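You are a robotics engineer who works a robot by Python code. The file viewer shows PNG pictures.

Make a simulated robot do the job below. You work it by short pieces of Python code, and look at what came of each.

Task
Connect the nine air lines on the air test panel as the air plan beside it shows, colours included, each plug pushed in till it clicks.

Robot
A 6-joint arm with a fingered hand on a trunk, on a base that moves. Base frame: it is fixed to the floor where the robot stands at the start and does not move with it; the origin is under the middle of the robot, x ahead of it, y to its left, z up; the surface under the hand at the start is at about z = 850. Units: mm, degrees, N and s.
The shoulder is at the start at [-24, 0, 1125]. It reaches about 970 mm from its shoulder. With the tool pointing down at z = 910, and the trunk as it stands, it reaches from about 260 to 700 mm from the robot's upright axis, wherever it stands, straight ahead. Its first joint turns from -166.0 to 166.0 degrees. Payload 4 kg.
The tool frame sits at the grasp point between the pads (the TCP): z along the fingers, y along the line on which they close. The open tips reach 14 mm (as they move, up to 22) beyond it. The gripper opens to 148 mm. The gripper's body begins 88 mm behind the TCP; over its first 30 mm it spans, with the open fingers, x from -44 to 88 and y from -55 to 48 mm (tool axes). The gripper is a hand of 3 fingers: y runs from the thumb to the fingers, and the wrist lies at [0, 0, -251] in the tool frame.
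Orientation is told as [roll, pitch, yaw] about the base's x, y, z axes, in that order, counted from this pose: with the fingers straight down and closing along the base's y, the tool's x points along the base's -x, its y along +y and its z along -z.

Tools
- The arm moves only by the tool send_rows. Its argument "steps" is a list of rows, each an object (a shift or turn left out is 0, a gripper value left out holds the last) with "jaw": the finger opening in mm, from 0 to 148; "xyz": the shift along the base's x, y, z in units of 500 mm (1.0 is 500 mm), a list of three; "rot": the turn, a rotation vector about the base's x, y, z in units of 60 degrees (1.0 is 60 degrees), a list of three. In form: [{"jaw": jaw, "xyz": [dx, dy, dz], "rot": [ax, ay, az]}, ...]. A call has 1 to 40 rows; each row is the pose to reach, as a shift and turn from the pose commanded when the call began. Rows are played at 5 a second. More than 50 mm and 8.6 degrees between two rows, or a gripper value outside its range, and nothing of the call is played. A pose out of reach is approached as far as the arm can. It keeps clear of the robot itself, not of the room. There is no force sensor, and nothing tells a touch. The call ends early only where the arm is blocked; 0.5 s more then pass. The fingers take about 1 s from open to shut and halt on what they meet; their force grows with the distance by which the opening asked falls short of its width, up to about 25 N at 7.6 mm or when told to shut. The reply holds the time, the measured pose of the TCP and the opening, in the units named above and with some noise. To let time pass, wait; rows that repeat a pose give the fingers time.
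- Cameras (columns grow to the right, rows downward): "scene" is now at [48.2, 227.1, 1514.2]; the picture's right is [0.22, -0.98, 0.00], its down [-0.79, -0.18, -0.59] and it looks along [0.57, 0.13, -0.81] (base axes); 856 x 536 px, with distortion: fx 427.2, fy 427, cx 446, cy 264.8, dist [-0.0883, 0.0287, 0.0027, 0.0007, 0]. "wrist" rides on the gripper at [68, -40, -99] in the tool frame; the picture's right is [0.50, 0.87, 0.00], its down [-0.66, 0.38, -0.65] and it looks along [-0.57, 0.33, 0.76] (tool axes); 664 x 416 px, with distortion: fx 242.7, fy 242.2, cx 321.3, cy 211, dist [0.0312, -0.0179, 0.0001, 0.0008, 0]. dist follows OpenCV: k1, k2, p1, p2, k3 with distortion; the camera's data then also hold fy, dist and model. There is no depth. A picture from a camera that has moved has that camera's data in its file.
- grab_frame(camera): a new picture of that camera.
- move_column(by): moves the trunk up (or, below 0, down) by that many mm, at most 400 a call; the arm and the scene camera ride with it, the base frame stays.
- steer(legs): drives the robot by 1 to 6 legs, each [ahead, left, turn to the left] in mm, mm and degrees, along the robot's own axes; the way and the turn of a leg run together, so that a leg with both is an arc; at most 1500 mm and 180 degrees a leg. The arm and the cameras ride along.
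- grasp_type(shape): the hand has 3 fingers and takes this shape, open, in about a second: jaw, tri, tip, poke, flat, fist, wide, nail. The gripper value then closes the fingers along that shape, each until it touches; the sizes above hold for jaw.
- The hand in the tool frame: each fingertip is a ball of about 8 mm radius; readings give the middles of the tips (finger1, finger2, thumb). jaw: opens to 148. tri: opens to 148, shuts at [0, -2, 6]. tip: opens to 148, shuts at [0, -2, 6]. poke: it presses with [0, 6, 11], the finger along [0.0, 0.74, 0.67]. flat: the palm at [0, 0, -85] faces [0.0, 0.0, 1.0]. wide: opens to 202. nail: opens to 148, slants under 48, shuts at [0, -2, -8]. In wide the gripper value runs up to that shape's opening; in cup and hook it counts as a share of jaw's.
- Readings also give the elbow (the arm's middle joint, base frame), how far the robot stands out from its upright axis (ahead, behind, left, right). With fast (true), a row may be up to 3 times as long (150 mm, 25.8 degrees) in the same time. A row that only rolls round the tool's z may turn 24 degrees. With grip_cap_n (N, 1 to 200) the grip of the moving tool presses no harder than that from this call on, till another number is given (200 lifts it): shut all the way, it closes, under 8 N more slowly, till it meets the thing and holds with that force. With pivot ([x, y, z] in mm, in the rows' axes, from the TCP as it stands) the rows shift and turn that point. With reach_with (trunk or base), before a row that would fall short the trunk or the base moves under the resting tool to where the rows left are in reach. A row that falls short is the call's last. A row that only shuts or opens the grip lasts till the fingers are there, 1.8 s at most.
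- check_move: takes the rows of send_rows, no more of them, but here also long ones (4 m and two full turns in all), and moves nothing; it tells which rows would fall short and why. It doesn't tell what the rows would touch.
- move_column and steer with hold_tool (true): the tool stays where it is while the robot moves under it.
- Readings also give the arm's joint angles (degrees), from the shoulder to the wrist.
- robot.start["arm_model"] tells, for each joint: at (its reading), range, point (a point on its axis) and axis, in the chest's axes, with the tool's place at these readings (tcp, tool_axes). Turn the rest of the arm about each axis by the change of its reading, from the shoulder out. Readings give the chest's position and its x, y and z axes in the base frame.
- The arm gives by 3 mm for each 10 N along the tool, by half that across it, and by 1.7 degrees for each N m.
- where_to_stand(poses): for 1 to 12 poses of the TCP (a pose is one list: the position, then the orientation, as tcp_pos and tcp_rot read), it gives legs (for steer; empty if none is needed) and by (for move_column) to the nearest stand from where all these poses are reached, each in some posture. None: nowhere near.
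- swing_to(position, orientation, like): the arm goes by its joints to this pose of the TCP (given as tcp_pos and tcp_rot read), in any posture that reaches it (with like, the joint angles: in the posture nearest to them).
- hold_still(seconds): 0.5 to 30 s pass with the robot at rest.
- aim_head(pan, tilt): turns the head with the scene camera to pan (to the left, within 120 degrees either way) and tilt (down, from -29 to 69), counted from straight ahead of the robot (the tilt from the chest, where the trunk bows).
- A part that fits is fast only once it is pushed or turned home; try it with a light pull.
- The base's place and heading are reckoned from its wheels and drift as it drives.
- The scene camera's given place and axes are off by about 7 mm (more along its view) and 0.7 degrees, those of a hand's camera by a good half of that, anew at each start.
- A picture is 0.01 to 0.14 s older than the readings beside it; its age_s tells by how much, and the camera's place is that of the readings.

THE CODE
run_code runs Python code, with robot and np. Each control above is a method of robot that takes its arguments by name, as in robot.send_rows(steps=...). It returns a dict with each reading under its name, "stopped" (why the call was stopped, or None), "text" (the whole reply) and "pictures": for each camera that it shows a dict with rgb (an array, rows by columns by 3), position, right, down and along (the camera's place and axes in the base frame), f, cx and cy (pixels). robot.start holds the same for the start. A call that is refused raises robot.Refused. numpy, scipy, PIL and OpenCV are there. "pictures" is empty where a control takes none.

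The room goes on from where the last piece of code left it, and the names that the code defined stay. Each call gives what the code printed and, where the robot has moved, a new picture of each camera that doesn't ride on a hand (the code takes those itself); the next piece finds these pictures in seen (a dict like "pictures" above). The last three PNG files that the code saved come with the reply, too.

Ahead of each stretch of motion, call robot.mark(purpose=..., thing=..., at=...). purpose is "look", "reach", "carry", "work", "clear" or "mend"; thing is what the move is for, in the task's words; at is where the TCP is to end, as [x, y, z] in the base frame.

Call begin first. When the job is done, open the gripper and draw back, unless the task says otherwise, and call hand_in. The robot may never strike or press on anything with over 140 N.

Request:
begin()

```text
The code runs in /workdir/runs/start0.
t: 0.0
tcp_pos: [322.0, 264.1, 1235.3]
tcp_rot: [0.0, -0.1, -0.1]
opening: 148.1
shape: jaw
fingertips: [[71.2, 41.1, 6.6], [-71.7, 41.1, 6.3], [-0.2, -81.7, 5.7]]
joint angles: [-41.8, 1.8, 0.0, 89.4, -5.1, 83.1, -47.8]
elbow: [64.0, 31.6, 1488.0]
trunk travel left (down, up): [-275.0, 42.0]
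robot x, y, heading: [3.0, -0.6, -0.1]
stands out: [404.0, 278.0, 344.0, 260.0]
chest position: [-54.7, 0.4, 1129.4]
chest axes: [[0.9912, 0.0, -0.1322], [0.0, 1.0, 0.0], [0.1322, 0.0, 0.9912]]
head pan, tilt: [12.7, 54.1]
at 0 s; pictures: scene
```

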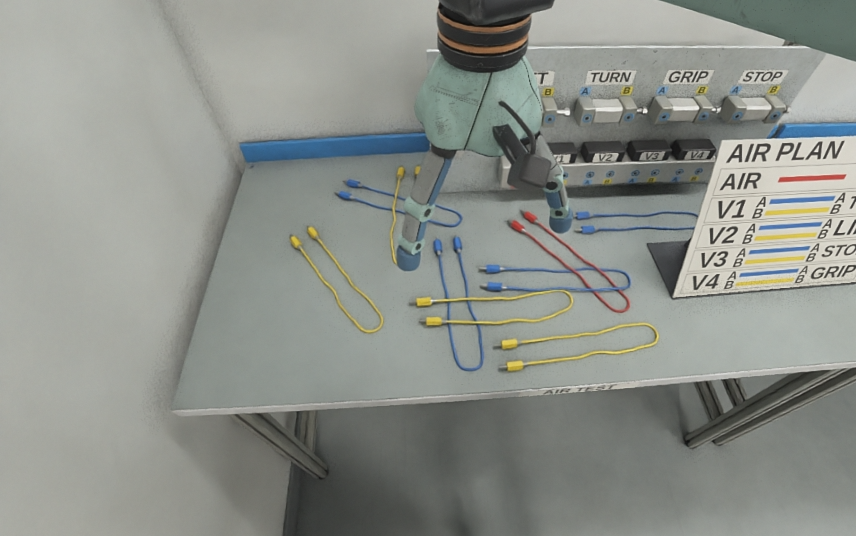

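```python
import json
from PIL import Image
def show(d):
    for k,v in d.items():
        if k=='pictures':
            for c,p in v.items():
                print(c,{a:(b if a!='rgb' else b.shape) for a,b in p.items()})
        else: print(k,v)
show(robot.start)
w=robot.grab_frame(camera='wrist'); show(w)
Image.fromarray(w['pictures']['wrist']['rgb']).resize((1328,832),Image.LANCZOS).save('w.png')
s=robot.grab_frame(camera='scene')
Image.fromarray(s['pictures']['scene']['rgb']).resize((1712,1072),Image.LANCZOS).save('s.png')
print([m for m in dir(robot) if not m.startswith('_')])
```

```text
stopped None
text t: 0.0
tcp_pos: [322.0, 264.1, 1235.3]
tcp_rot: [0.0, -0.1, -0.1]
opening: 148.1
shape: jaw
fingertips: [[71.2, 41.1, 6.6], [-71.7, 41.1, 6.3], [-0.2, -81.7, 5.7]]
joint angles: [-41.8, 1.8, 0.0, 89.4, -5.1, 83.1, -47.8]
elbow: [64.0, 31.6, 1488.0]
trunk travel left (down, up): [-275.0, 42.0]
robot x, y, heading: [3.0, -0.6, -0.1]
stands out: [404.0, 278.0, 344.0, 260.0]
chest position: [-54.7, 0.4, 1129.4]
chest axes: [[0.9912, 0.0, -0.1322], [0.0, 1.0, 0.0], [0.1322, 0.0, 0.9912]]
head pan, tilt: [12.7, 54.1]
t 0.0
tcp_pos [322.0, 264.1, 1235.3]
tcp_rot [0.0, -0.1, -0.1]
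opening 148.1
shape jaw
fingertips [[71.2, 41.1, 6.6], [-71.7, 41.1, 6.3], [-0.2, -81.7, 5.7]]
joint angles [-41.8, 1.8, 0.0, 89.4, -5.1, 83.1, -47.8]
elbow [64.0, 31.6, 1488.0]
trunk travel left (down, up) [-275.0, 42.0]
robot x, y, heading [3.0, -0.6, -0.1]
stands out [404.0, 278.0, 344.0, 260.0]
chest position [-54.7, 0.4, 1129.4]
chest axes [[0.9912, 0.0, -0.1322], [0.0, 1.0, 0.0], [0.1322, 0.0, 0.9912]]
head pan, tilt [12.7, 54.1]
scene {'position': array([  48.2,  227.1, 1514.2]), 'right': array([ 0.2198, -0.9756,  0.    ]), 'down': array([-0.7899, -0.1779, -0.5868]), 'along': array([ 0.5725,  0.129 , -0.8097]), 'f': 427.2, 'cx': 446.0, 'cy': 264.8, 'fy': 427.0, 'dist': array([-0.0883,  0.0287,  0.0027,  0.0007,  0.    ]), 'model': 'radial', 'age_s': 0.038, 'rgb': (536, 856, 3)}
wrist {'position': array([ 254.2,  225. , 1335.5]), 'right': array([-0.4995,  0.8663,  0.0009]), 'down': array([0.6562, 0.3777, 0.6533]), 'along': array([ 0.5656,  0.3269, -0.7571]), 'f': 242.7, 'cx': 321.3, 'cy': 211.0, 'fy': 242.2, 'dist': array([ 0.0312, -0.0179,  0.0001,  0.0008,  0.    ]), 'model': 'radial', 'age_s': 0.032, 'rgb': (416, 664, 3)}
arm_model {'at': [-41.84, 1.82, 0.0, 89.44, -5.1, 83.1, -47.8], 'range': [[-164.0, 164.0], [-84.0, 118.0], [0.0, 0.0], [2.0, 147.0], [-164.0, 164.0], [-115.0, 115.0], [-172.0, 172.0]], 'point': [[30.0, 0.0, -167.5], [30.0, 0.0, 0.0], [32.7, 2.4, 112.3], [67.2, 33.3, 373.0], [150.2, 107.6, 408.6], [325.2, 264.3, 403.4], [334.5, 264.3, 334.0]], 'axis': [[0.0, 0.0, -1.0], [-0.6671, 0.745, 0.0], [0.0, 0.0, 0.0], [-0.6671, 0.745, 0.0], [0.7448, 0.6669, -0.022], [-0.6659, 0.7407, -0.0888], [0.1321, 0.0, -0.9912]], 'slides': [False, False, False, False, False, False, False], 'tcp': [358.3, 264.3, 154.9], 'tool_axes': [[-0.9912, 0.0, -0.1321], [0.0, 1.0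, 0.0], [0.1321, 0.0, -0.9912]]}
stopped None
text taken
taken 
wrist {'position': array([ 254.2,  225. , 1335.5]), 'right': array([-0.4995,  0.8663,  0.0009]), 'down': array([0.6562, 0.3777, 0.6533]), 'along': array([ 0.5656,  0.3269, -0.7571]), 'f': 242.7, 'cx': 321.3, 'cy': 211.0, 'fy': 242.2, 'dist': array([ 0.0312, -0.0179,  0.0001,  0.0008,  0.    ]), 'model': 'radial', 'age_s': 0.032, 'rgb': (416, 664, 3)}
['Refused', 'start']
at 0 s; pictures: w.png, s.png
```

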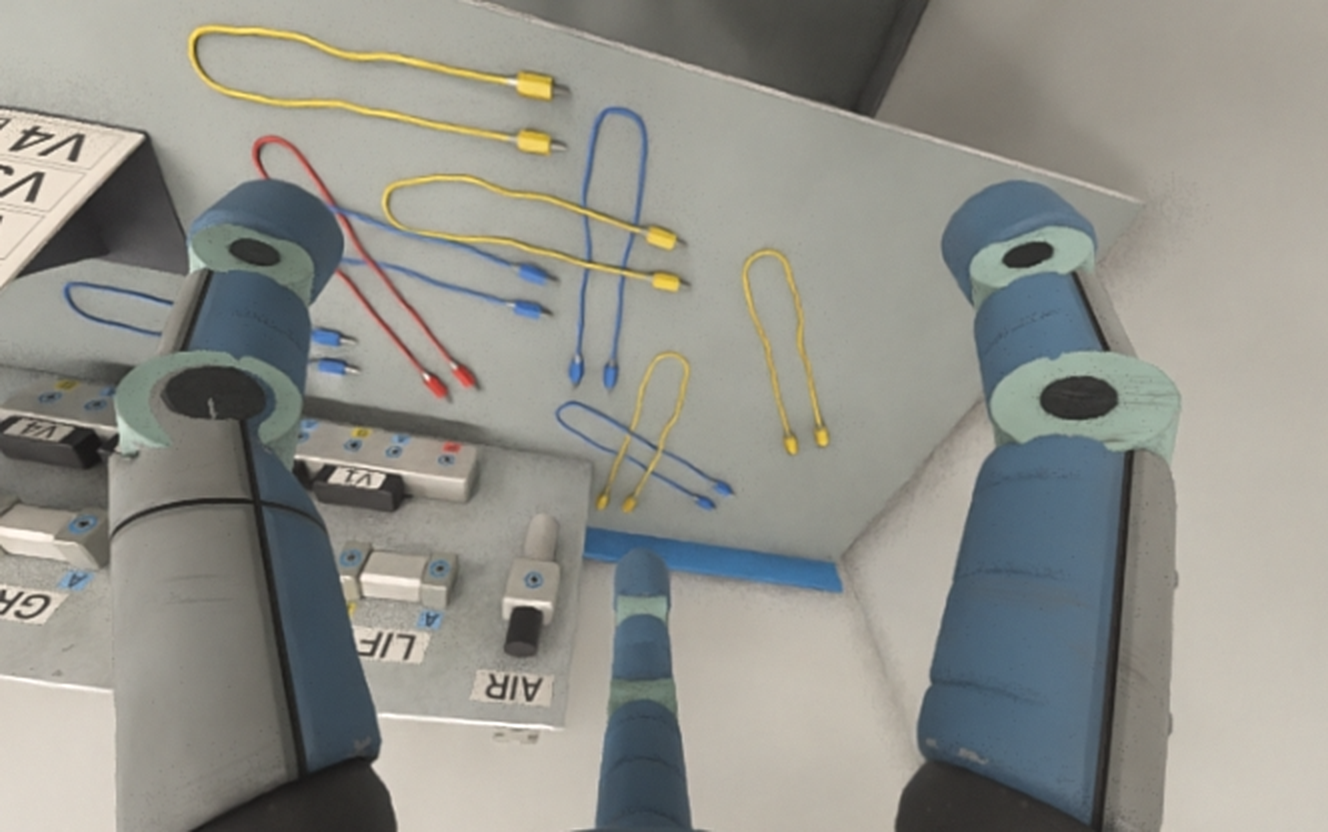

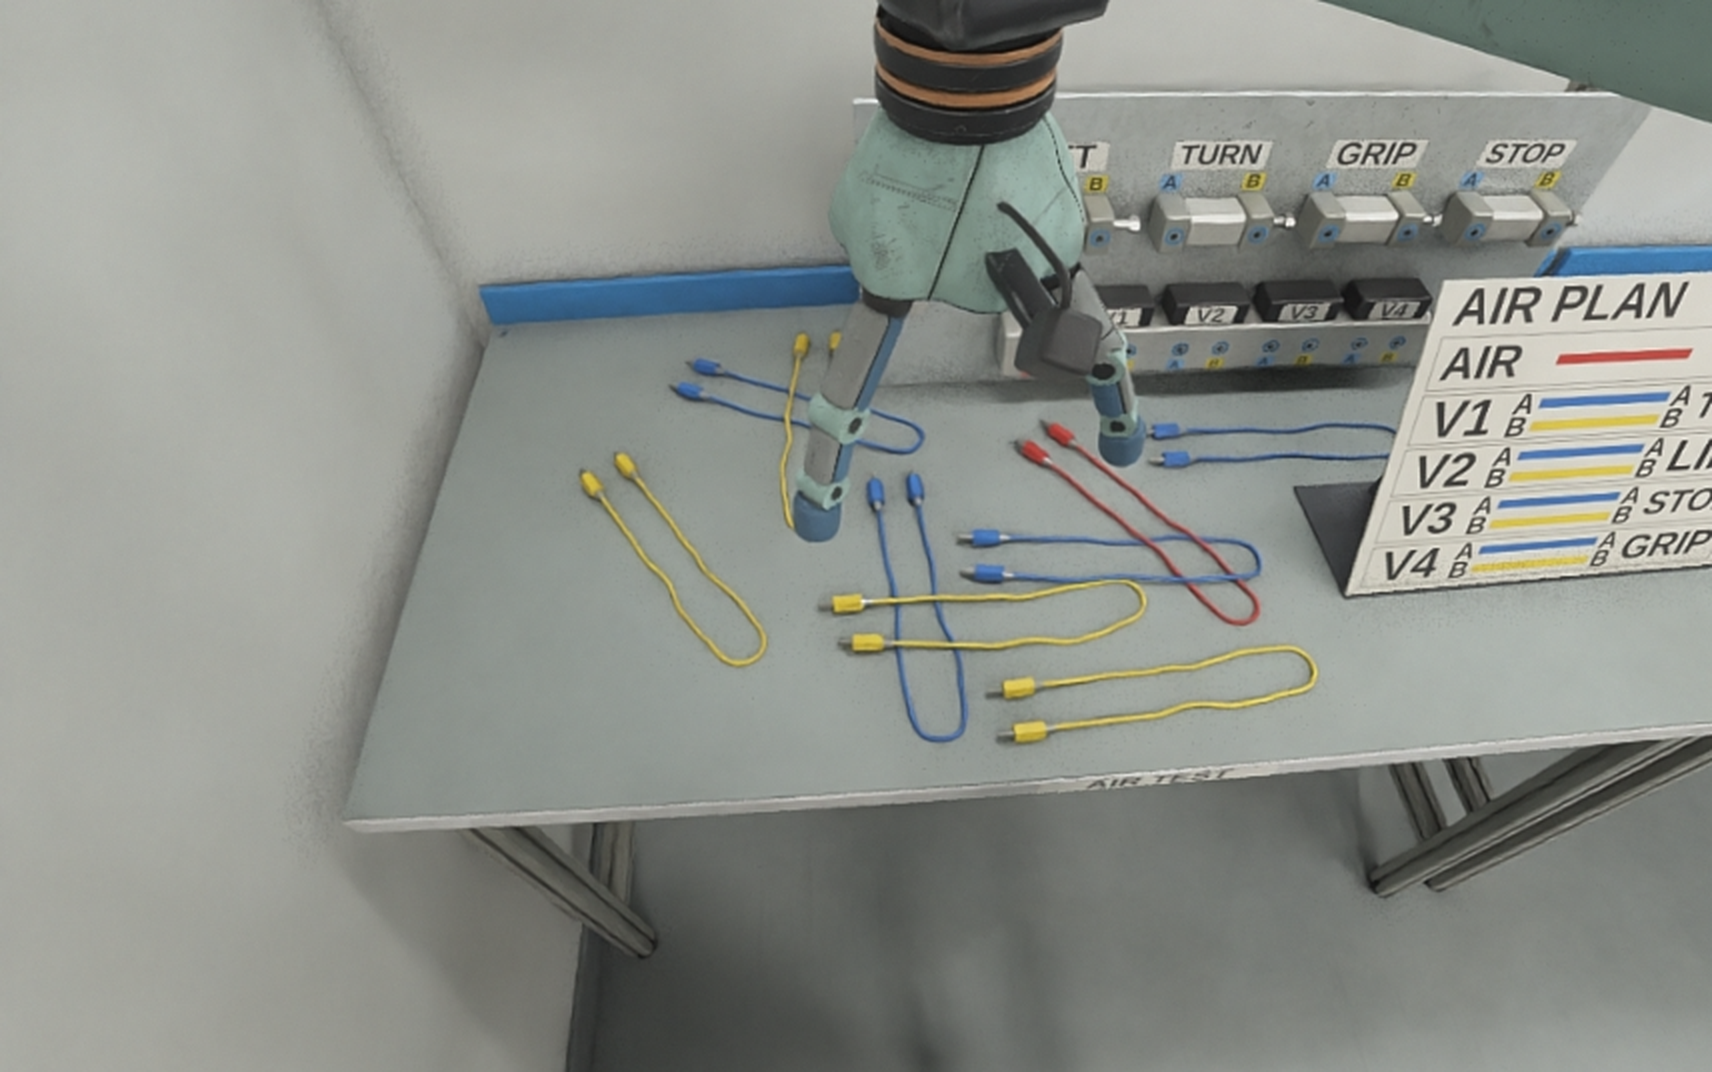

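```python
import cv2, pickle, os
from scipy.spatial.transform import Rotation as Rot
PICS={}
PICS['s0']=s['pictures']['scene']; PICS['w0']=w['pictures']['wrist']
def K(p): return np.array([[p['f'],0,p['cx']],[0,p['fy'],p['cy']],[0,0,1.]])
def Rc(p): return np.array([p['right'],p['down'],p['along']])
def ray(p,u,v):
    n=cv2.undistortPointsIter(np.array([[[u,v]]],float),K(p),np.array(p['dist'],float),None,None,(3,50,1e-9))[0,0]
    d=Rc(p).T@np.array([n[0],n[1],1.]); return np.array(p['position'],float),d/np.linalg.norm(d)
def onz(p,u,v,z):
    o,d=ray(p,u,v); return o+d*(z-o[2])/d[2]
def onx(p,u,v,x):
    o,d=ray(p,u,v); return o+d*(x-o[0])/d[0]
def proj(p,P):
    P=np.atleast_2d(np.array(P,float)); c=(P-p['position'])@Rc(p).T
    return cv2.projectPoints(c,np.zeros(3),np.zeros(3),K(p),np.array(p['dist'],float))[0][:,0]
def tri(obs):
    A=np.zeros((3,3));b=np.zeros(3);rs=[]
    for p,u,v in obs:
        o,d=ray(p,u,v);M=np.eye(3)-np.outer(d,d);A+=M;b+=M@o;rs.append((o,M))
    X=np.linalg.solve(A,b); return X,[float(np.linalg.norm(M@(X-o))) for o,M in rs]
def crop(p,box,k,name,grid=True,pts=None):
    from PIL import ImageDraw
    x0,y0,x1,y1=box
    im=Image.fromarray(p['rgb']).crop(box).resize(((x1-x0)*k,(y1-y0)*k),Image.BICUBIC)
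    d=ImageDraw.Draw(im)
    if grid:
        st=10 if k>=6 else (20 if k>=3 else 50)
        for x in range((x0//st+1)*st,x1,st):
            X=(x-x0+.5)*k; d.line([X,0,X,8],fill=(255,0,0)); d.text((X+2,8),str(x),fill=(255,0,0))
        for y in range((y0//st+1)*st,y1,st):
            Y=(y-y0+.5)*k; d.line([0,Y,8,Y],fill=(255,0,0)); d.text((10,Y-5),str(y),fill=(255,0,0))
    if pts is not None:
        for (u,v) in pts:
            X=(u-x0+.5)*k;Y=(v-y0+.5)*k
            d.line([X-4,Y,X+4,Y],fill=(255,0,255)); d.line([X,Y-4,X,Y+4],fill=(255,0,255))
    im.save(name)
robot.mark(purpose='look',thing='air plan and air test panel',at=[322,264,1235])
r=robot.aim_head(pan=-22,tilt=38); print(r['text'])
PICS['s1']=robot.grab_frame(camera='scene')['pictures']['scene']
crop(PICS['s1'],(0,0,856,536),2,'s.png')
print(PICS['s1']['position'])
```

```text
t: 1.4
tcp_pos: [322.0, 264.1, 1235.3]
tcp_rot: [0.0, -0.1, -0.1]
opening: 148.1
shape: jaw
fingertips: [[71.2, 41.1, 6.6], [-71.7, 41.1, 6.3], [-0.2, -81.7, 5.7]]
joint angles: [-41.8, 1.8, 0.0, 89.4, -5.1, 83.1, -47.8]
elbow: [64.0, 31.6, 1488.0]
trunk travel left (down, up): [-275.0, 42.0]
robot x, y, heading: [3.0, -0.6, -0.1]
stands out: [404.0, 278.0, 360.0, 260.0]
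chest position: [-54.7, 0.4, 1129.4]
chest axes: [[0.9912, 0.0, -0.1322], [0.0, 1.0, 0.0], [0.1322, 0.0, 0.9912]]
head pan, tilt: [-22.1, 38.1]
[  58.2  175.1 1538.1]
at 1 s; pictures: scene, s.png
```

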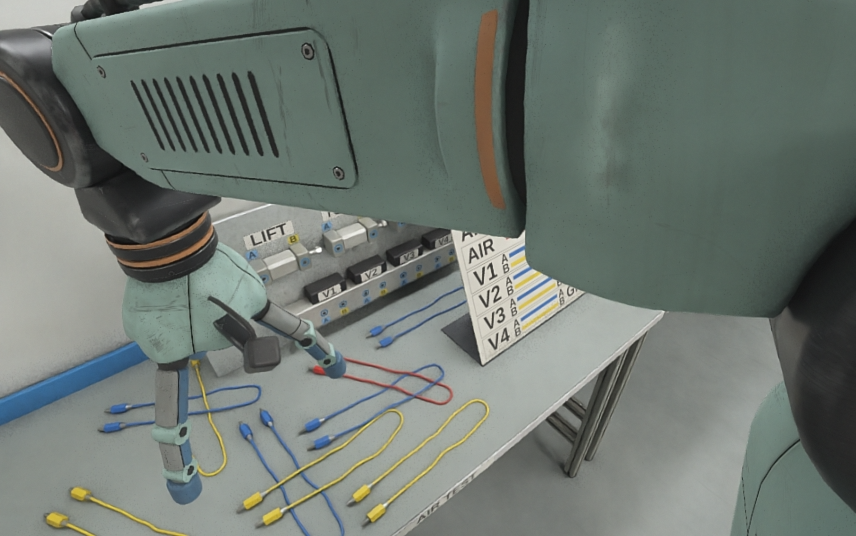

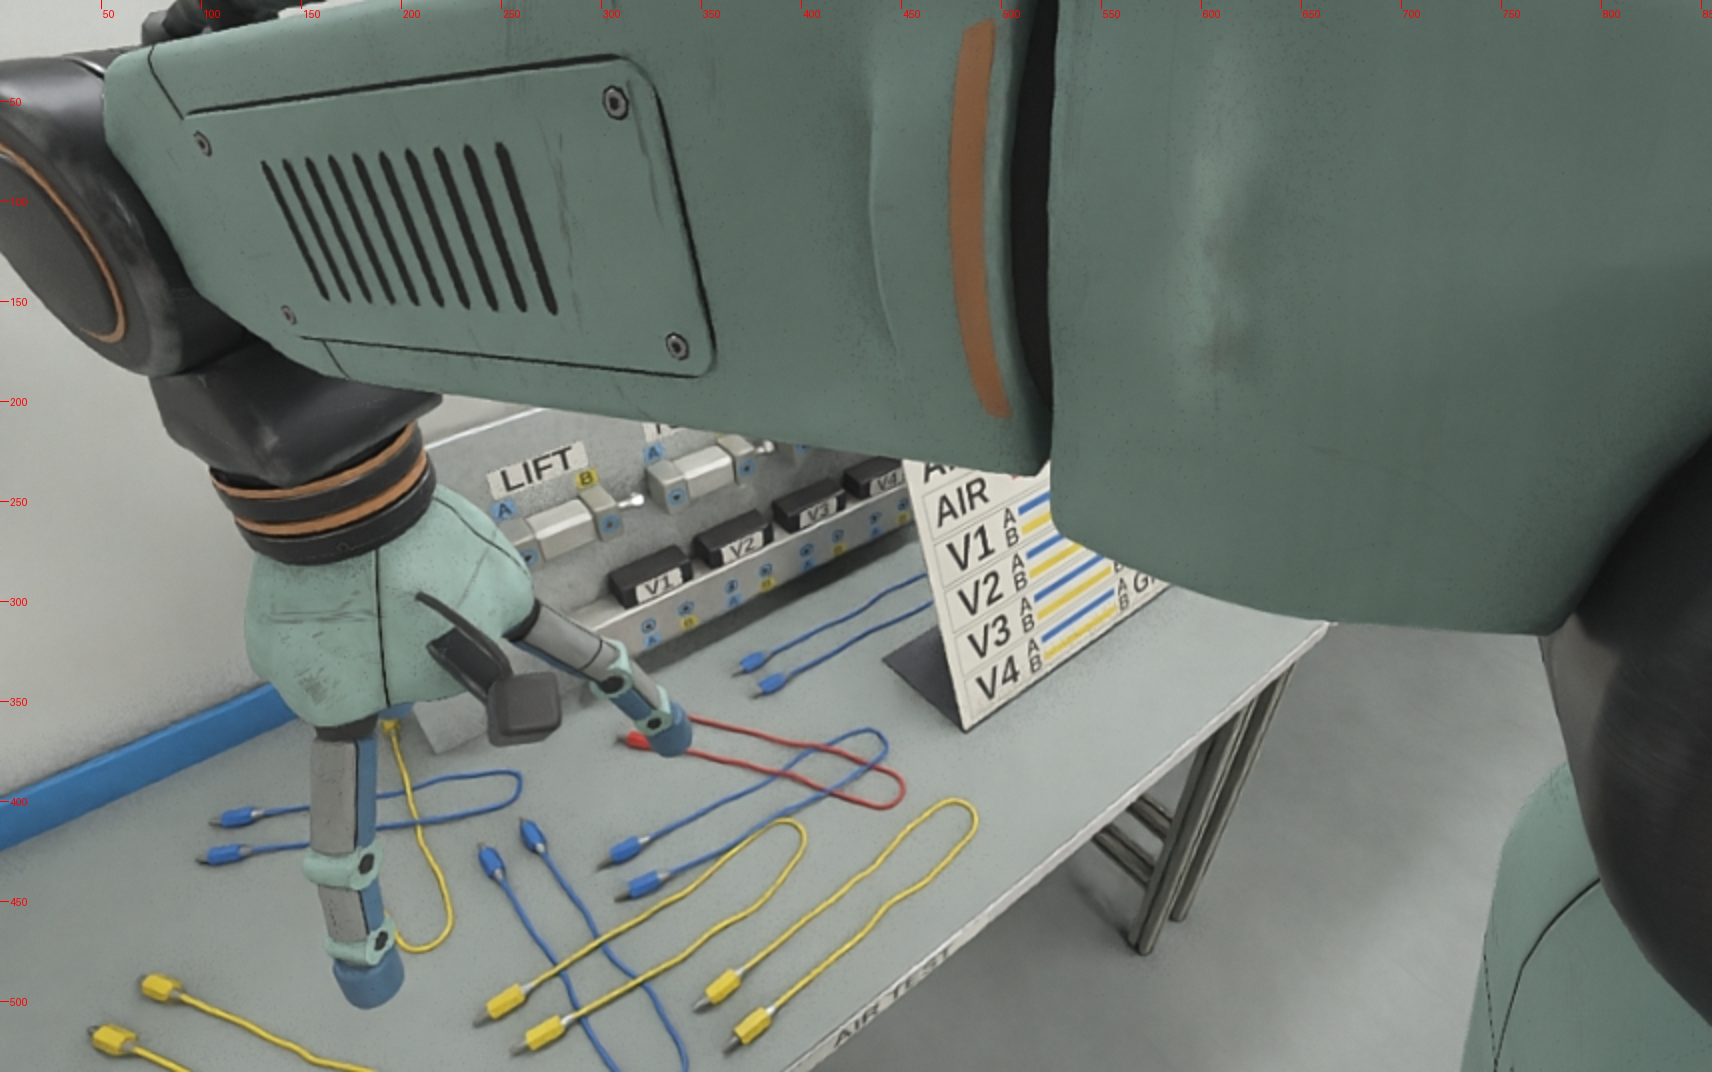

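```python
crop(PICS['s0'],(490,30,856,250),4,'a.png')
crop(PICS['w0'],(0,150,330,390),4,'b.png')
crop(PICS['s0'],(270,150,700,400),4,'c.png')
```

```text
at 1 s; pictures: a.png, b.png, c.png
```

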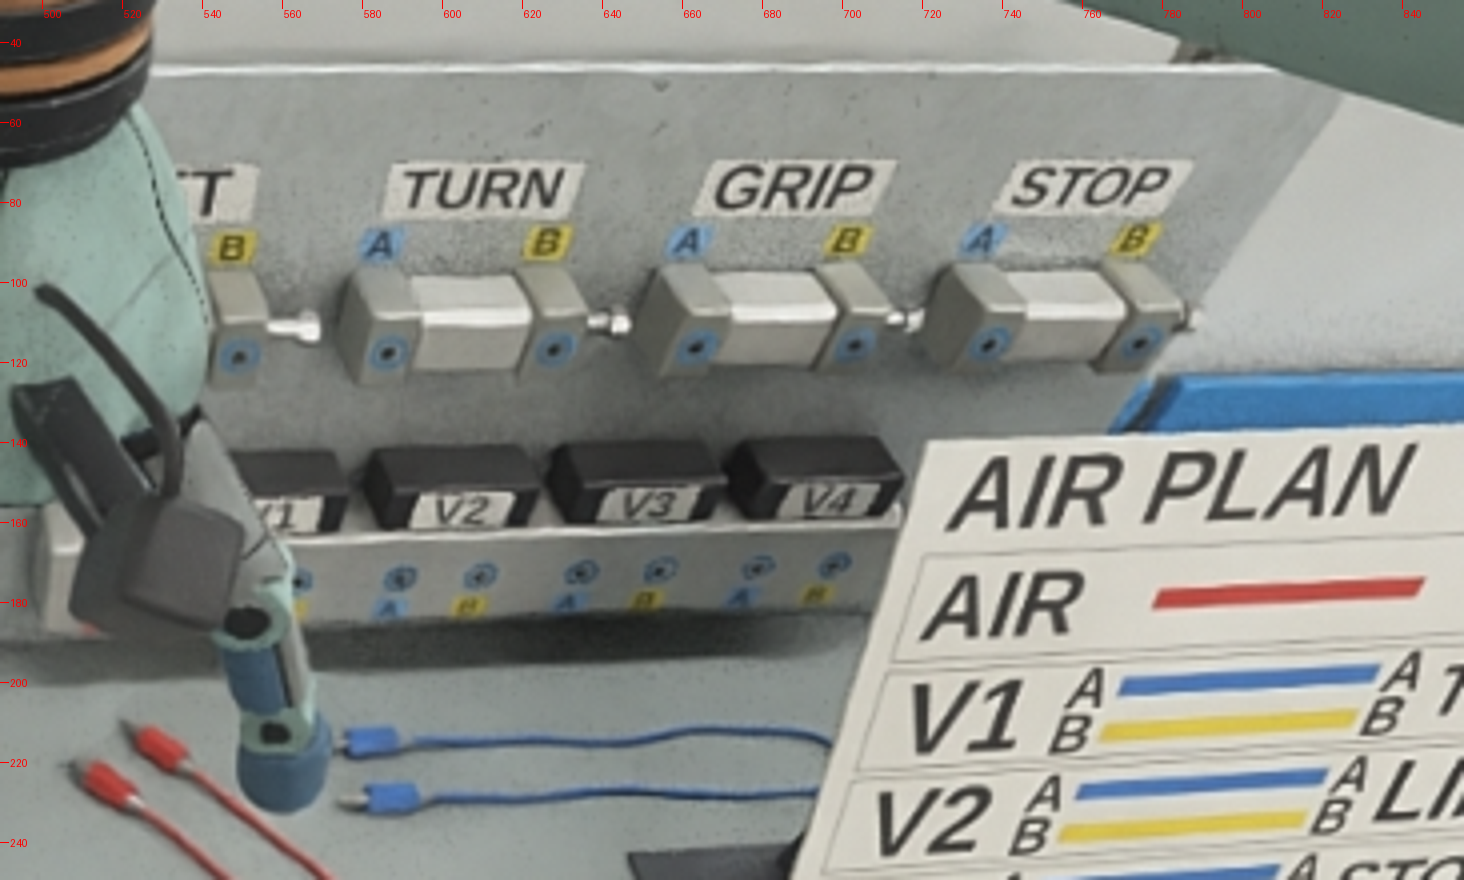

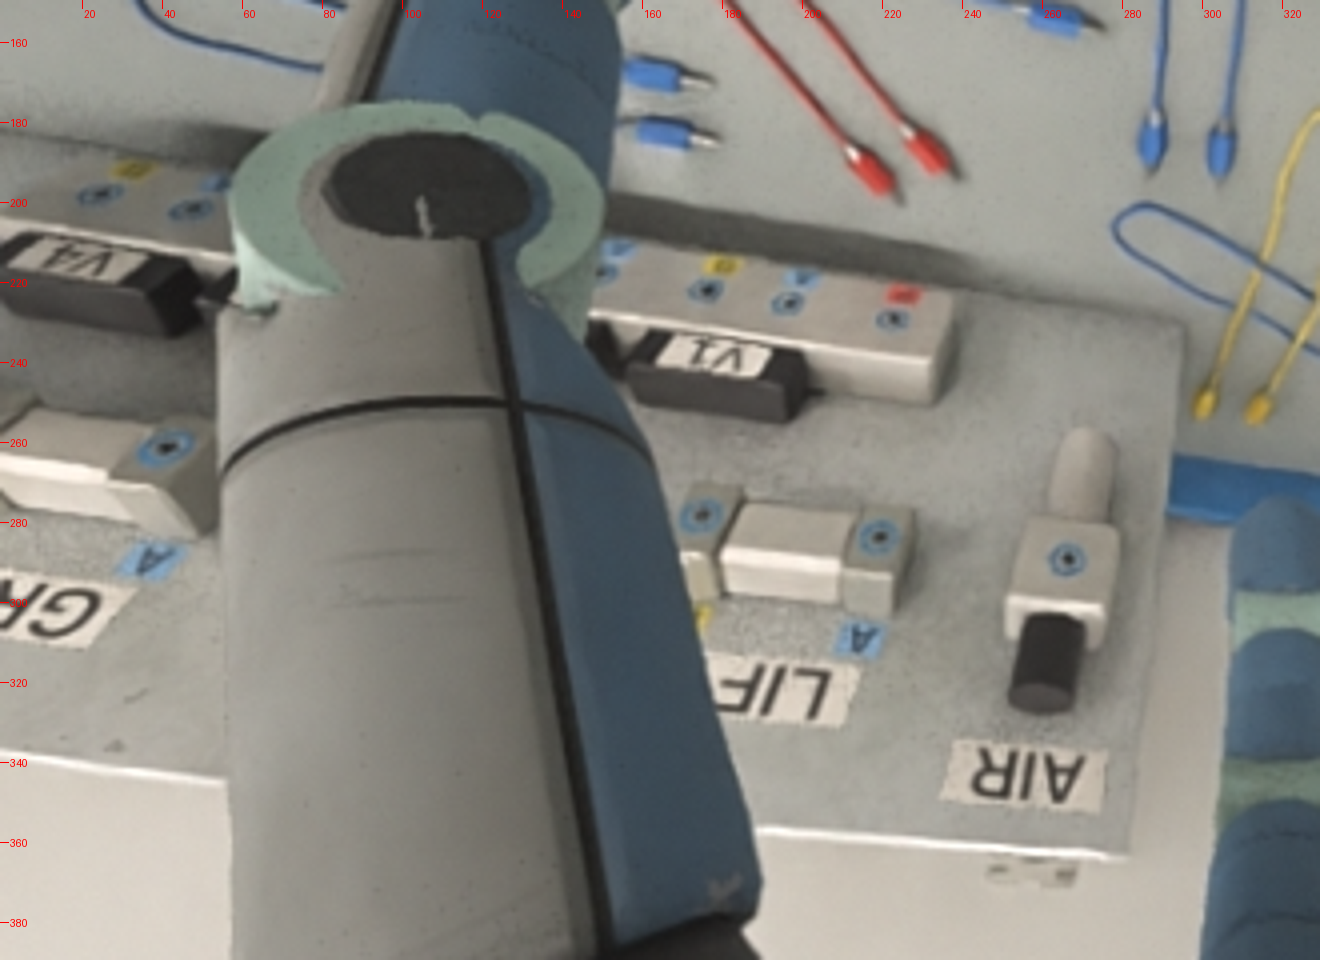

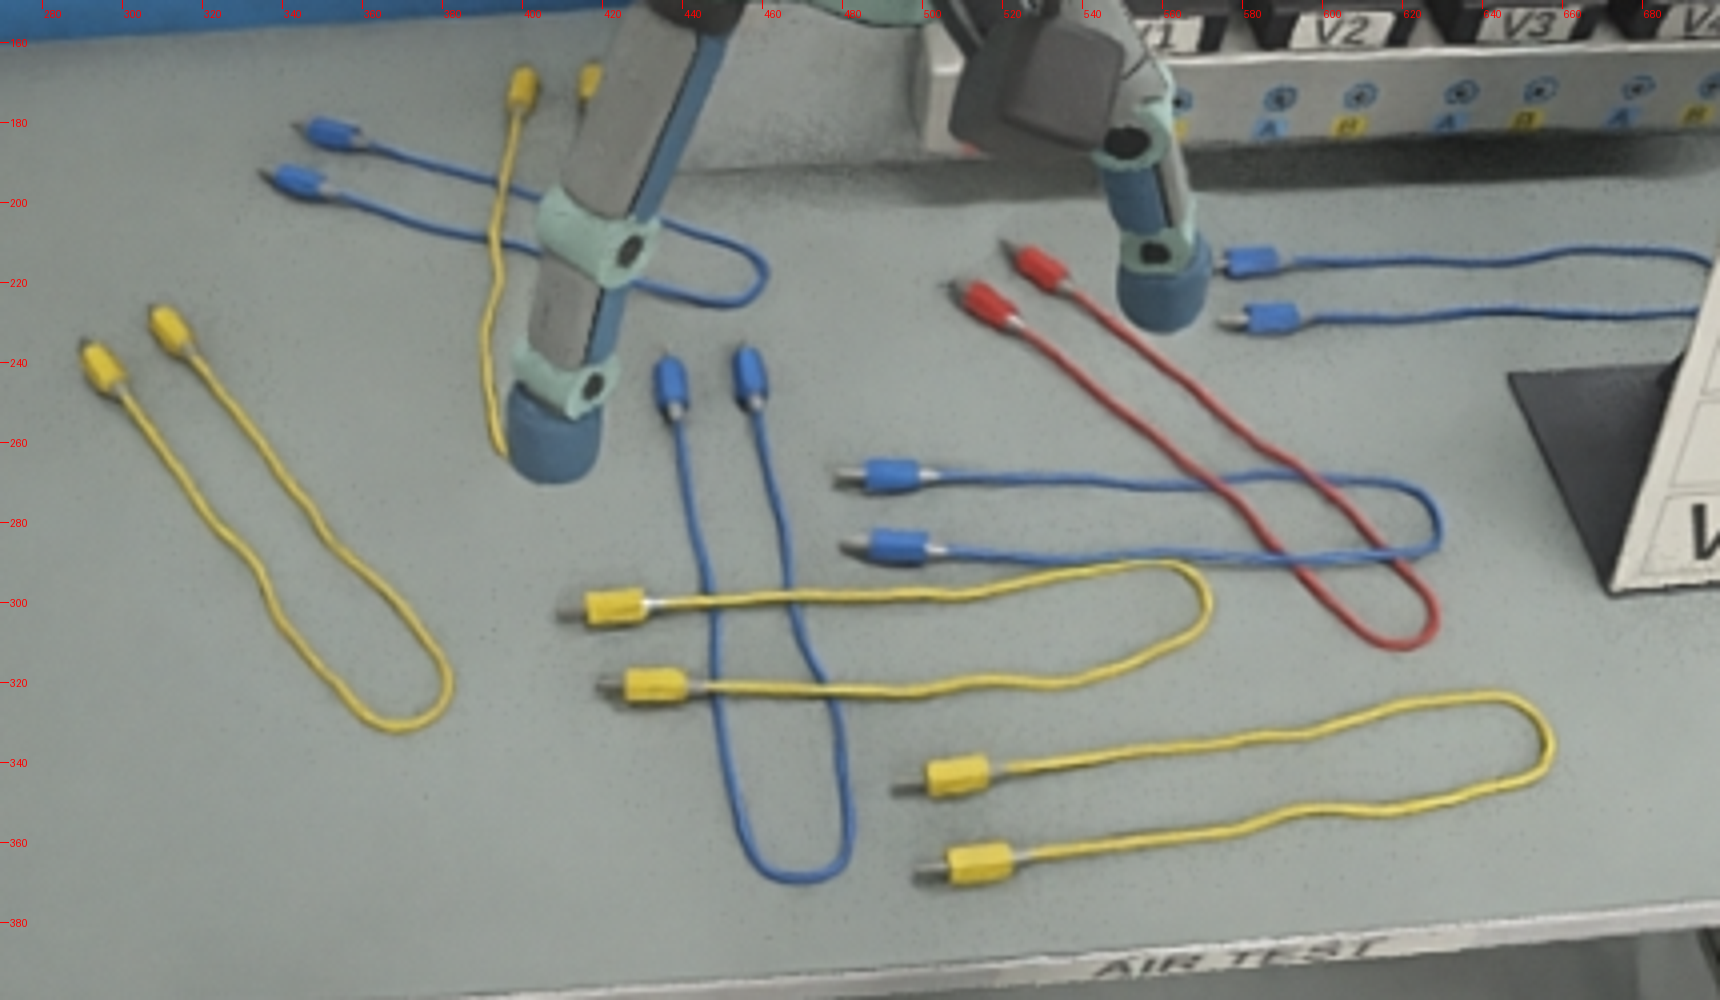

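```python
s0,w0,s1=PICS['s0'],PICS['w0'],PICS['s1']
np.set_printoptions(precision=1,suppress=True)
for n,a,b in [('V4B',(698.2,170.5),(24.2,198)),('V4A',(678.7,171),(47.5,201.7)),('GRIPA',(663.2,116),(41,261.3)),('LIFTB',(549,118.3),(175,278)),('V1B',(564,174.5),(176,222)),
 ('red1',(529.5,216.5),(217,192)),('red2',(516.5,225),(231,187.3)),('b1',(437,245),(304.5,186.5)),('b2',(456.5,244),(287.3,184.5)),('y',(399.7,171),(313.7,251.3)),('y3',(508.7,343),(266.5,70.5)),('y4',(514,364.5),(267,42.5)),('y5',(294.5,241),(411,217)),('y6',(311.5,231.5),(395.5,221.5))]:
    X,e=tri([(s0,*a),(w0,*b)]); print(n,X,np.round(e,1))
print('table corners',onz(s0,173,411,850),onz(s0,245,163,850),onz(s0,855,361,850), onz(s1,664,311,850))
print('sign',onz(s0,673,298,850),onz(s0,647,243,850),onz(s1,482,365,850),onz(s1,441,330,850))
print('panel base',onz(s0,440,193,850),onz(w0,295,230,850),onz(w0,0,183,850))
for n,u,v in [('Y1a',294.5,241),('Y1b',311.5,231.5),('B1a',344,194.5),('B1b',352,182.5),('Y2a',399.7,171),('B2a',437,245),('B2b',456.5,244),('Y3a',423,301),('Y3b',433,321),('B3a',492.5,268),('B3b',494,286),('Y4a',508.7,343),('Y4b',514,364.5),('R1',529.5,216.5),('R2',516.5,225),('B4a',582,215),('B4b',587.5,229)]:
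    print(n,onz(s0,u,v,857))
print('plug',onz(s0,492.5,347,857),onz(s0,501,344.5,857),onz(s0,516.5,342,857),onz(s0,521,341.7,857),onz(s0,657,335,853))
```

```text
V4B [ 762.6 -112.6  976.4] [4.5 4.5]
V4A [746.  -71.6 980.2] [4.3 4.3]
GRIPA [ 710.3   12.  1110. ] [2.5 2.5]
LIFTB [ 599.3  197.  1144.5] [0.9 0.9]
V1B [ 604.3  156.  1045.2] [3.8 3.8]
red1 [703.9 183.7 829.9] [6. 6.]
red2 [748.2 206.7 742.7] [4.4 4.4]
b1 [597.  371.2 805.2] [1.3 1.3]
b2 [647.4 338.6 756.2] [1.4 1.4]
y [783.9 505.2 830.3] [5.5 5.5]
y3 [383.9 190.5 844.9] [2.1 2.1]
y4 [344.  176.9 851.6] [2.1 2.1]
y5 [507.3 643.7 858. ] [3.6 3.6]
y6 [542.  622.7 853.6] [4.2 4.2]
table corners [143.2 694.  850. ] [707.  869.6 850. ] [ 474.9 -406.9  850. ] [ 518.6 -562.   850. ]
sign [536.9 -95.2 850. ] [661.8 -53.6 850. ] [541.1 -99.1 850. ] [661.5 -57.9 850. ]
panel base [705.  388.6 850. ] [715.8 405.6 850. ] [ 925.6 -280.7  850. ]
Y1a [504.  641.3 857. ]
Y1b [534.7 617.5 857. ]
B1a [648.9 590.3 857. ]
B1b [688.4 586.5 857. ]
Y2a [747.4 492.8 857. ]
B2a [555.9 359.7 857. ]
B2b [566.8 322.8 857. ]
Y3a [425.7 354.4 857. ]
Y3b [390.4 327.4 857. ]
B3a [524.9 244.4 857. ]
B3b [485.4 235.3 857. ]
Y4a [377.6 193.2 857. ]
Y4b [341.2 179.4 857. ]
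R1 [672.3 189.7 857. ]
R2 [642.8 213.3 857. ]
B4a [702.   81.8 857. ]
B4b [665.1  69.5 857. ]
plug [364.4 218.7 857. ] [372.  205.5 857. ] [382.2 180.6 857. ] [384.4 173.2 857. ] [449.8 -59.  853. ]
at 1 s; pictures: none, as the robot has not moved
```

```python
crop(s0,(400,30,480,210),6,'a.png')
crop(s0,(630,30,856,320),4,'b.png')
a=onz(s0,173,411,850);b=onz(s0,855,361,850); t=(a-b)/np.linalg.norm(a-b)
YAW=np.degrees(np.arctan2(-t[0],t[1])); print(YAW)
e1=np.array([t[1],-t[0],0]);e2=t
def DL(P): P=np.array(P); return np.array([P@e1,P@e2,P[2]])
def ond(p,u,v,dd):
    o,d=ray(p,u,v); return o+d*(dd-o@e1)/(d@e1)
def plane(p,a,b): 
    n=np.cross(ray(p,*a)[1],ray(p,*b)[1]); return n/np.linalg.norm(n)
nl=plane(s0,(426.5,50),(429.5,135)); nr=plane(s0,(825,53),(773,127))
up=np.cross(nl,nr); up/=np.linalg.norm(up)*np.sign(up[2]); print('up',DL(up)*100)
up=np.cross(e2,nr); up/=np.linalg.norm(up)*np.sign(up[2]); print('up',DL(up)*100)
nl=plane(w0,(295,231),(281,363)); up=np.cross(nl,nr); up/=np.linalg.norm(up)*np.sign(up[2]); print('up',DL(up)*100)
print('base',DL(onz(s0,440,193,850)),DL(onz(w0,295,230,850)),DL(onz(w0,0,183,850)))
for dd in (790,):
    print('top',DL(ond(s0,427,49,dd)),DL(ond(w0,281,363,dd)),DL(ond(s0,826,46,dd)))
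ns=plane(s0,(673,297),(722,139.5)); up=np.cross(e2,ns); up/=np.linalg.norm(up)*np.sign(up[2]); print('sign up',DL(up)*100)
sb=onz(s0,673,298,850); print('sign',DL(sb),DL(onz(s0,855,283,850)),DL(onz(s0,647,243,850)))
o,d=ray(s0,722,139.5); print('sign top',DL(o+d*((sb-o)@e2)/(d@e2)))
for dd in (730,750):
  print(dd)
  for n,p,uv in [('AIR',w0,(266,289)),('LA',w0,(219,283.5)),('LB',w0,(175,278)),('LB',s0,(549,118.3)),('TA',s0,(586.3,117.6)),('TB',s0,(627.7,116.7)),('GA',s0,(663.2,116)),('GA',w0,(41,261.3)),('GB',s0,(703,115.6)),('SA',s0,(736.5,115.5)),('SB',s0,(774.3,115.3)),('P',w0,(222.5,229)),('1A',w0,(196,225)),('1B',w0,(176,222)),('2A',s0,(589.3,173.7)),('2B',s0,(609.3,173)),('3A',s0,(634.5,172.3)),('3B',s0,(654.2,171.8)),('4A',s0,(678.7,171)),('4B',s0,(698.2,170.5)),('4B',w0,(24.2,198))]:
    print(n,DL(ond(p,*uv,dd)))
```

```text
16.766962491547147
up [  1.3  -0.  100. ]
up [  1.2  -0.  100. ]
up [  0.6   0.7 100. ]
base [787.1 168.7 850. ] [802.4 181.9 850. ] [ 805.2 -535.8  850. ]
top [ 790.   186.2 1174.2] [ 790.   183.2 1186. ] [ 790.  -516.4 1172.5]
sign up [36.2 -0.  93.2]
sign [ 486.6 -246.   850. ] [ 492.9 -634.8  850. ] [ 618.2 -242.3  850. ]
sign top [ 595.3 -246.  1126.9]
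730
AIR [ 730.   134.8 1085.5]
LA [ 730.    50.4 1085.7]
LB [ 730.   -24.4 1085.1]
LB [ 730.   -19.2 1074.4]
TA [ 730.   -86.  1073.9]
TB [ 730.  -161.7 1073.9]
GA [ 730.  -228.1 1074.1]
GA [ 730.  -232.2 1085. ]
GB [ 730.  -304.7 1073.8]
SA [ 730.  -371.  1073.2]
SB [ 730.  -447.4 1072.7]
P [730.   17.  953.6]
1A [730.  -38.1 953.7]
1B [730.  -78.5 953.9]
2A [ 730.  -126.8  941.2]
2B [ 730.  -168.4  941.2]
3A [ 730.  -221.7  940.8]
3B [ 730.  -264.   940.4]
4A [ 730.  -317.2  940.6]
4B [ 730.  -360.3  940.4]
4B [ 730.  -362.4  953.2]
750
AIR [ 750.   134.5 1073.7]
LA [ 750.    46.  1073.9]
LB [ 750.   -32.3 1073.2]
LB [ 750.   -26.4 1060.2]
TA [ 750.   -95.3 1059.6]
TB [ 750.  -173.5 1059.7]
GA [ 750.  -242.  1059.9]
GA [ 750.  -249.9 1073.1]
GB [ 750.  -321.1 1059.6]
SA [ 750.  -389.6 1058.9]
SB [ 750.  -468.5 1058.4]
P [750.   11.1 935.5]
1A [750.  -46.7 935.6]
1B [750.  -89.  935.8]
2A [ 750.  -137.5  922.6]
2B [ 750.  -180.4  922.6]
3A [ 750.  -235.4  922.2]
3B [ 750.  -279.1  921.9]
4A [ 750. -334.  922.]
4B [ 750.  -378.6  921.8]
4B [ 750.  -386.3  935. ]
at 1 s; pictures: a.png, b.png
```

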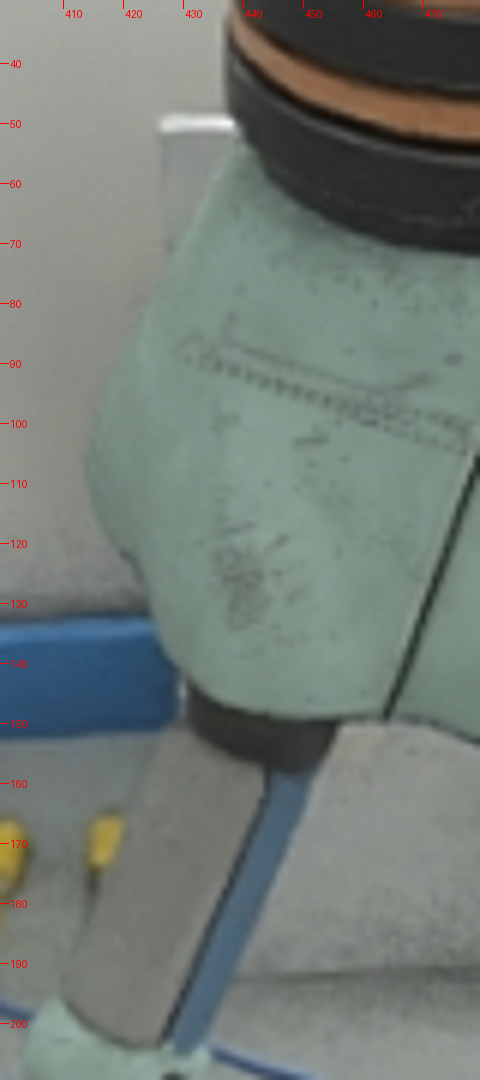

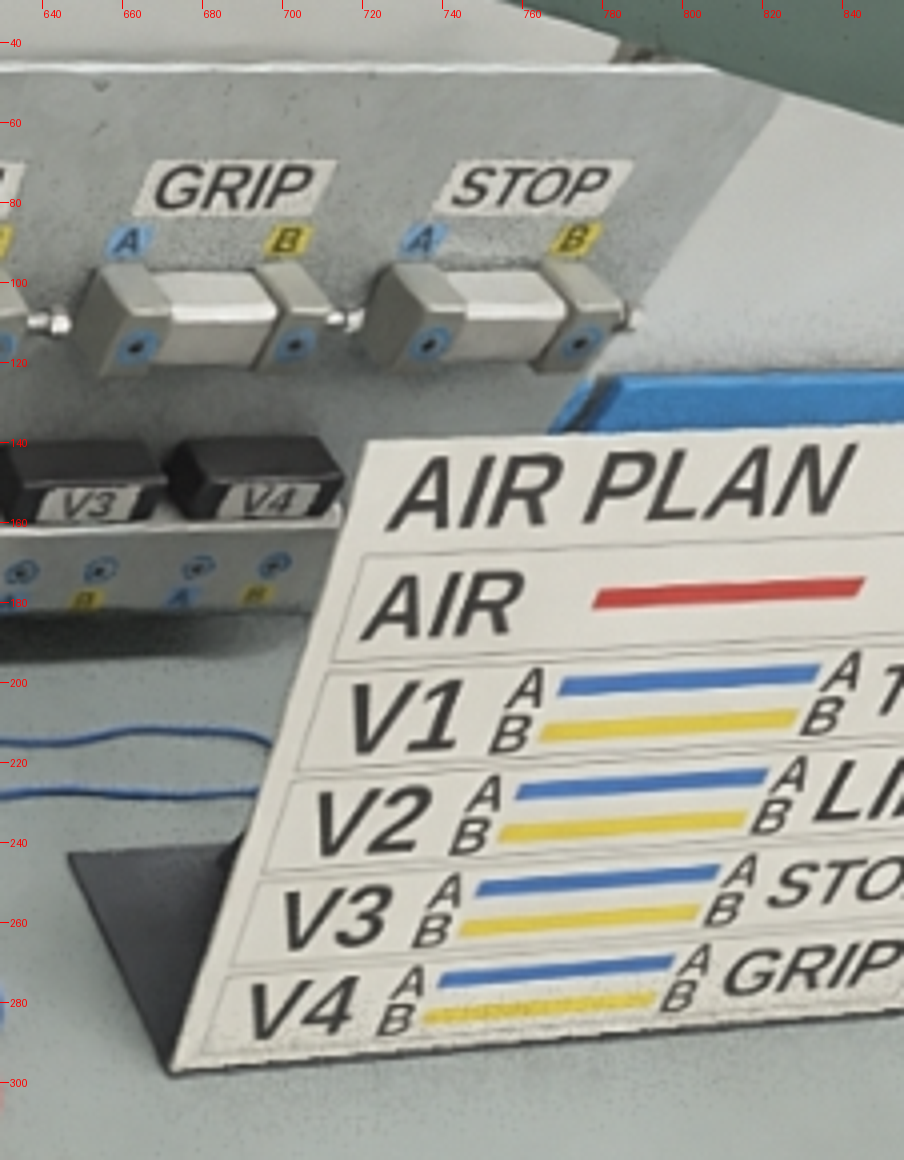

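```python
AM=robot.start['arm_model']
JI=[0,1,3,4,5,6]
Q0=np.array(AM['at'])[JI]; JP=np.array(AM['point'])[JI]; JA=np.array(AM['axis'])[JI]; JA/=np.linalg.norm(JA,axis=1)[:,None]
JR=np.array(AM['range'])[JI]
T0=np.array(AM['tcp']); R0=np.array(AM['tool_axes']).T
RREF=np.diag([-1.,1,-1])
def rpy2R(rpy): return Rot.from_euler('xyz',rpy,degrees=True).as_matrix()@RREF
def R2rpy(R): return Rot.from_matrix(R@RREF.T).as_euler('xyz',degrees=True)
def rodr(a,t):
    c,s_=np.cos(t),np.sin(t); Kx=np.array([[0,-a[2],a[1]],[a[2],0,-a[0]],[-a[1],a[0],0]]); return np.eye(3)+s_*Kx+(1-c)*Kx@Kx
def fk(q,chest):
    cp,cR=chest; R=cR.copy(); t=cp.copy(); pts=[];axs=[]
    for i in range(6):
        pts.append(R@JP[i]+t); axs.append(R@JA[i])
        Ri=rodr(JA[i],np.radians(q[i]-Q0[i])); t=t+R@(JP[i]-Ri@JP[i]); R=R@Ri
    return R@T0+t,R@R0,np.array(pts),np.array(axs)
def ik(P,R,q,chest,it=60):
    q=np.array(q,float)
    for k in range(it):
        p,r,pts,axs=fk(q,chest)
        e=np.r_[P-p,200*Rot.from_matrix(R@r.T).as_rotvec()]
        if np.linalg.norm(e)<.05: break
        J=np.array([np.r_[np.cross(axs[i],p-pts[i]),200*axs[i]] for i in range(6)]).T
        dq=np.degrees(np.linalg.solve(J.T@J+100*np.eye(6),J.T@e)); m=np.abs(dq).max()
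        if m>15: dq*=15/m
        q=np.clip(q+dq,JR[:,0],JR[:,1])
    return q,float(np.linalg.norm(e))
def chest_of(r): return np.array(r['chest position'],float),np.array(r['chest axes'],float).T
CH=chest_of(robot.start); print(fk(Q0,CH)[0],fk(Q0,CH)[2])
def Rz(a): return rodr(np.array([0,0,1.]),np.radians(a))
def Ry(a): return rodr(np.array([0,1.,0]),np.radians(a))
def Rx(a): return rodr(np.array([1.,0,0]),np.radians(a))
TOPYAW={'f1':-150,'th':90,'f2':-30}
def handR(yaw,th,roll=0,top='f1'):
    # plug axis at azimuth yaw; hand leans back by th; roll>0 leans the hand to the left
    return Rz(yaw)@Rx(-roll)@Ry(-th)@Rz(TOPYAW[top])@RREF
def B(d,l,z): return d*e1+l*e2+np.array([0,0,z])
tests={'Y1':(np.array([504,641,865.]),52,0),'B1':(np.array([688,586,865.]),88,0),'B1a':(np.array([649,590,865.]),88,0),'Y2':(np.array([747,493,865.]),15,0),'B2':(np.array([556,360,865.]),20,0),'Y3':(np.array([390,327,865.]),108,0),'Y4':(np.array([341,179,865.]),112,0),'R':(np.array([643,213,865.]),55,0),'B4':(np.array([665,70,865.]),108,0),
'AIR':(B(730,134,1070),YAW,0),'SB':(B(730,-468,1070),YAW,0),'P':(B(730,11,935),YAW,0),'4B':(B(730,-380,935),YAW,55)}
for top in ('f1','th','f2'):
  print(top)
  for n,(P,y,ro) in tests.items():
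    R=handR(y,38,ro,top); best=None
    for q6 in (-120,0,120):
        q,e=ik(P,R,[-20,40,80,0,50,q6],CH)
        if best is None or e<best[1]-.1: best=(q,e)
    print(n,best[0],round(best[1],1))
print(robot.where_to_stand(poses=[list(P)+list(R2rpy(handR(y,38,ro))) for n,(P,y,ro) in tests.items() if n!='B1a']))
```

```text
[ 320.9  264.7 1235.6] [[ -47.1    0.4  959.4]
 [ -25.     0.4 1125.4]
 [  61.2   33.7 1490.2]
 [ 148.2  108.  1514.5]
 [ 321.   264.7 1486.3]
 [ 321.   264.7 1416.2]]
f1
Y1 [-49.8  65.2  52.6  -9.2  19.5  63.2] 0.0
B1 [-31.6  80.4  17.   29.3  51.1  -7.2] 88.2
B1a [-33.3  77.8  22.9  30.3  48.9  -8.2] 62.1
Y2 [-35.7  79.4  20.  -22.2  37.4  90.4] 43.8
B2 [-34.9  44.6  96.5  69.  -13.3   0.5] 0.0
Y3 [-21.1  40.4 104.7  58.5  42.6 -76.7] 0.0
Y4 [ -4.7  34.5 119.3  53.6  46.  -94.7] 0.0
R [ -8.4  48.9  83.2  65.7  28.3 -43.4] 0.0
B4 [  6.   75.7  23.8  34.7  88.6 -59.4] 16.2
AIR [-29.8  36.1  71.6 -22.1  29.9  87.2] 0.0
SB [22.2 68.1 10.  26.2 61.1 18.3] 42.9
P [-17.3  43.7  80.4 -10.6  10.9  69.3] 0.0
4B [   3.9   57.6   66.1 -116.2   25.3  124.6] 0.0
th
Y1 [ -49.8   65.2   52.6   -9.4   19.5 -172. ] 16.0
B1 [-31.6  78.9  20.   29.2  50.1 112.2] 89.1
B1a [-33.3  78.2  21.9  30.   49.7 112.2] 62.9
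Y2 [ -35.7   79.4   20.   -22.2   37.4 -149.6] 43.8
B2 [ -34.9   44.6   96.4 -111.    13.3  -59.5] 0.0
Y3 [-21.1  40.4 104.8  58.5  42.6  43.3] 0.0
Y4 [ -4.7  34.5 119.4  53.6  46.   25.3] 0.0
R [-8.4 48.9 83.2 65.7 28.3 76.6] 0.0
B4 [ 6.  75.7 23.9 34.7 88.6 60.6] 16.1
AIR [ -29.8   36.1   71.5  -22.1   30.  -152.8] 0.0
SB [ 22.2  68.1  10.   26.2  61.1 138.3] 42.9
P [ -17.3   43.7   80.3  -10.7   10.9 -170.6] 0.0
4B [   3.8   57.6   66.1 -116.1   25.3 -115.4] 0.0
f2
Y1 [-49.8  65.2  52.5  -9.2  19.5 -56.8] 0.0
B1 [ -31.6   80.4   17.    29.3   51.1 -127.2] 88.2
B1a [ -33.3   77.8   22.8   30.2   49.  -128.1] 62.2
Y2 [-35.7  79.4  20.  -22.2  37.4 -29.6] 43.8
B2 [ -34.9   44.6   96.5 -111.1   13.3   60.5] 0.0
Y3 [-21.1  40.4 104.7  58.5  42.6 163.3] 0.0
Y4 [ -4.7  34.5 119.3  53.6  46.  145.3] 0.0
R [  -8.4   48.9   83.2   65.7   28.3 -163.3] 0.0
B4 [   6.    75.8   23.8   34.8   88.6 -172. ] 20.4
AIR [-29.8  36.1  71.5 -22.1  30.  -32.8] 0.0
SB [  22.2   68.1   10.    26.2   61.2 -101.7] 43.0
P [-17.3  43.7  80.3 -10.5  10.9 -50.8] 0.0
4B [   3.8   57.6   66.1 -116.1   25.3    4.6] 0.0
{'stopped': None, 'text': 'legs: [[150.0, 75.0, 0.0]]\nby: 0.0', 'legs': [[150.0, 75.0, 0.0]], 'by': 0.0, 'pictures': {}}
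at 1 s; pictures: scene
```

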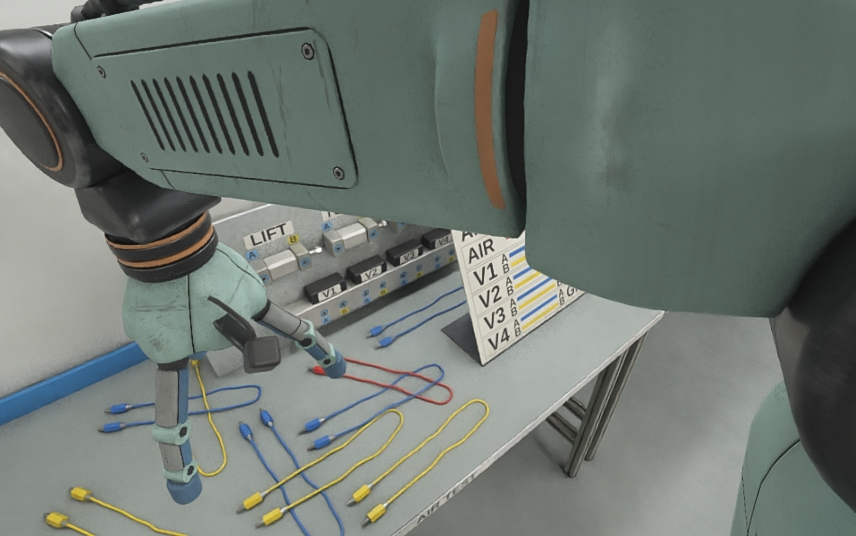

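```python
robot.mark(purpose='look',thing='room between the robot and the bench',at=[322,264,1235])
r=robot.aim_head(pan=-45,tilt=69)
PICS['s2']=robot.grab_frame(camera='scene')['pictures']['scene']
p=PICS['s2']; print(p['position'],r['stands out'])
pts=np.array([[x,y,z] for z in (850,) for x in (0,100,200,300) for y in (-200,-100,0,100,200)])
crop(p,(0,0,856,536),2,'s.png',pts=proj(p,pts))
print(np.c_[pts,proj(p,pts)])
```

```text
[  14.1  168.3 1496.6] [404.0, 278.0, 337.0, 260.0]
[[   0.  -200.   850.   610.9  266.5]
 [   0.  -100.   850.   573.   308.2]
 [   0.     0.   850.   531.5  353.5]
 [   0.   100.   850.   486.2  402.3]
 [   0.   200.   850.   437.1  454.3]
 [ 100.  -200.   850.   564.1  227.5]
 [ 100.  -100.   850.   525.5  266.2]
 [ 100.     0.   850.   483.4  308.3]
 [ 100.   100.   850.   437.9  353.6]
 [ 100.   200.   850.   388.9  402. ]
 [ 200.  -200.   850.   519.9  191.1]
 [ 200.  -100.   850.   480.9  227.1]
 [ 200.     0.   850.   438.6  266.1]
 [ 200.   100.   850.   393.1  308.1]
 [ 200.   200.   850.   344.6  353.1]
 [ 300.  -200.   850.   478.5  157.4]
 [ 300.  -100.   850.   439.3  190.8]
 [ 300.     0.   850.   397.1  227. ]
 [ 300.   100.   850.   351.9  266. ]
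 [ 300.   200.   850.   304.1  307.7]]
at 3 s; pictures: scene, s.png
```

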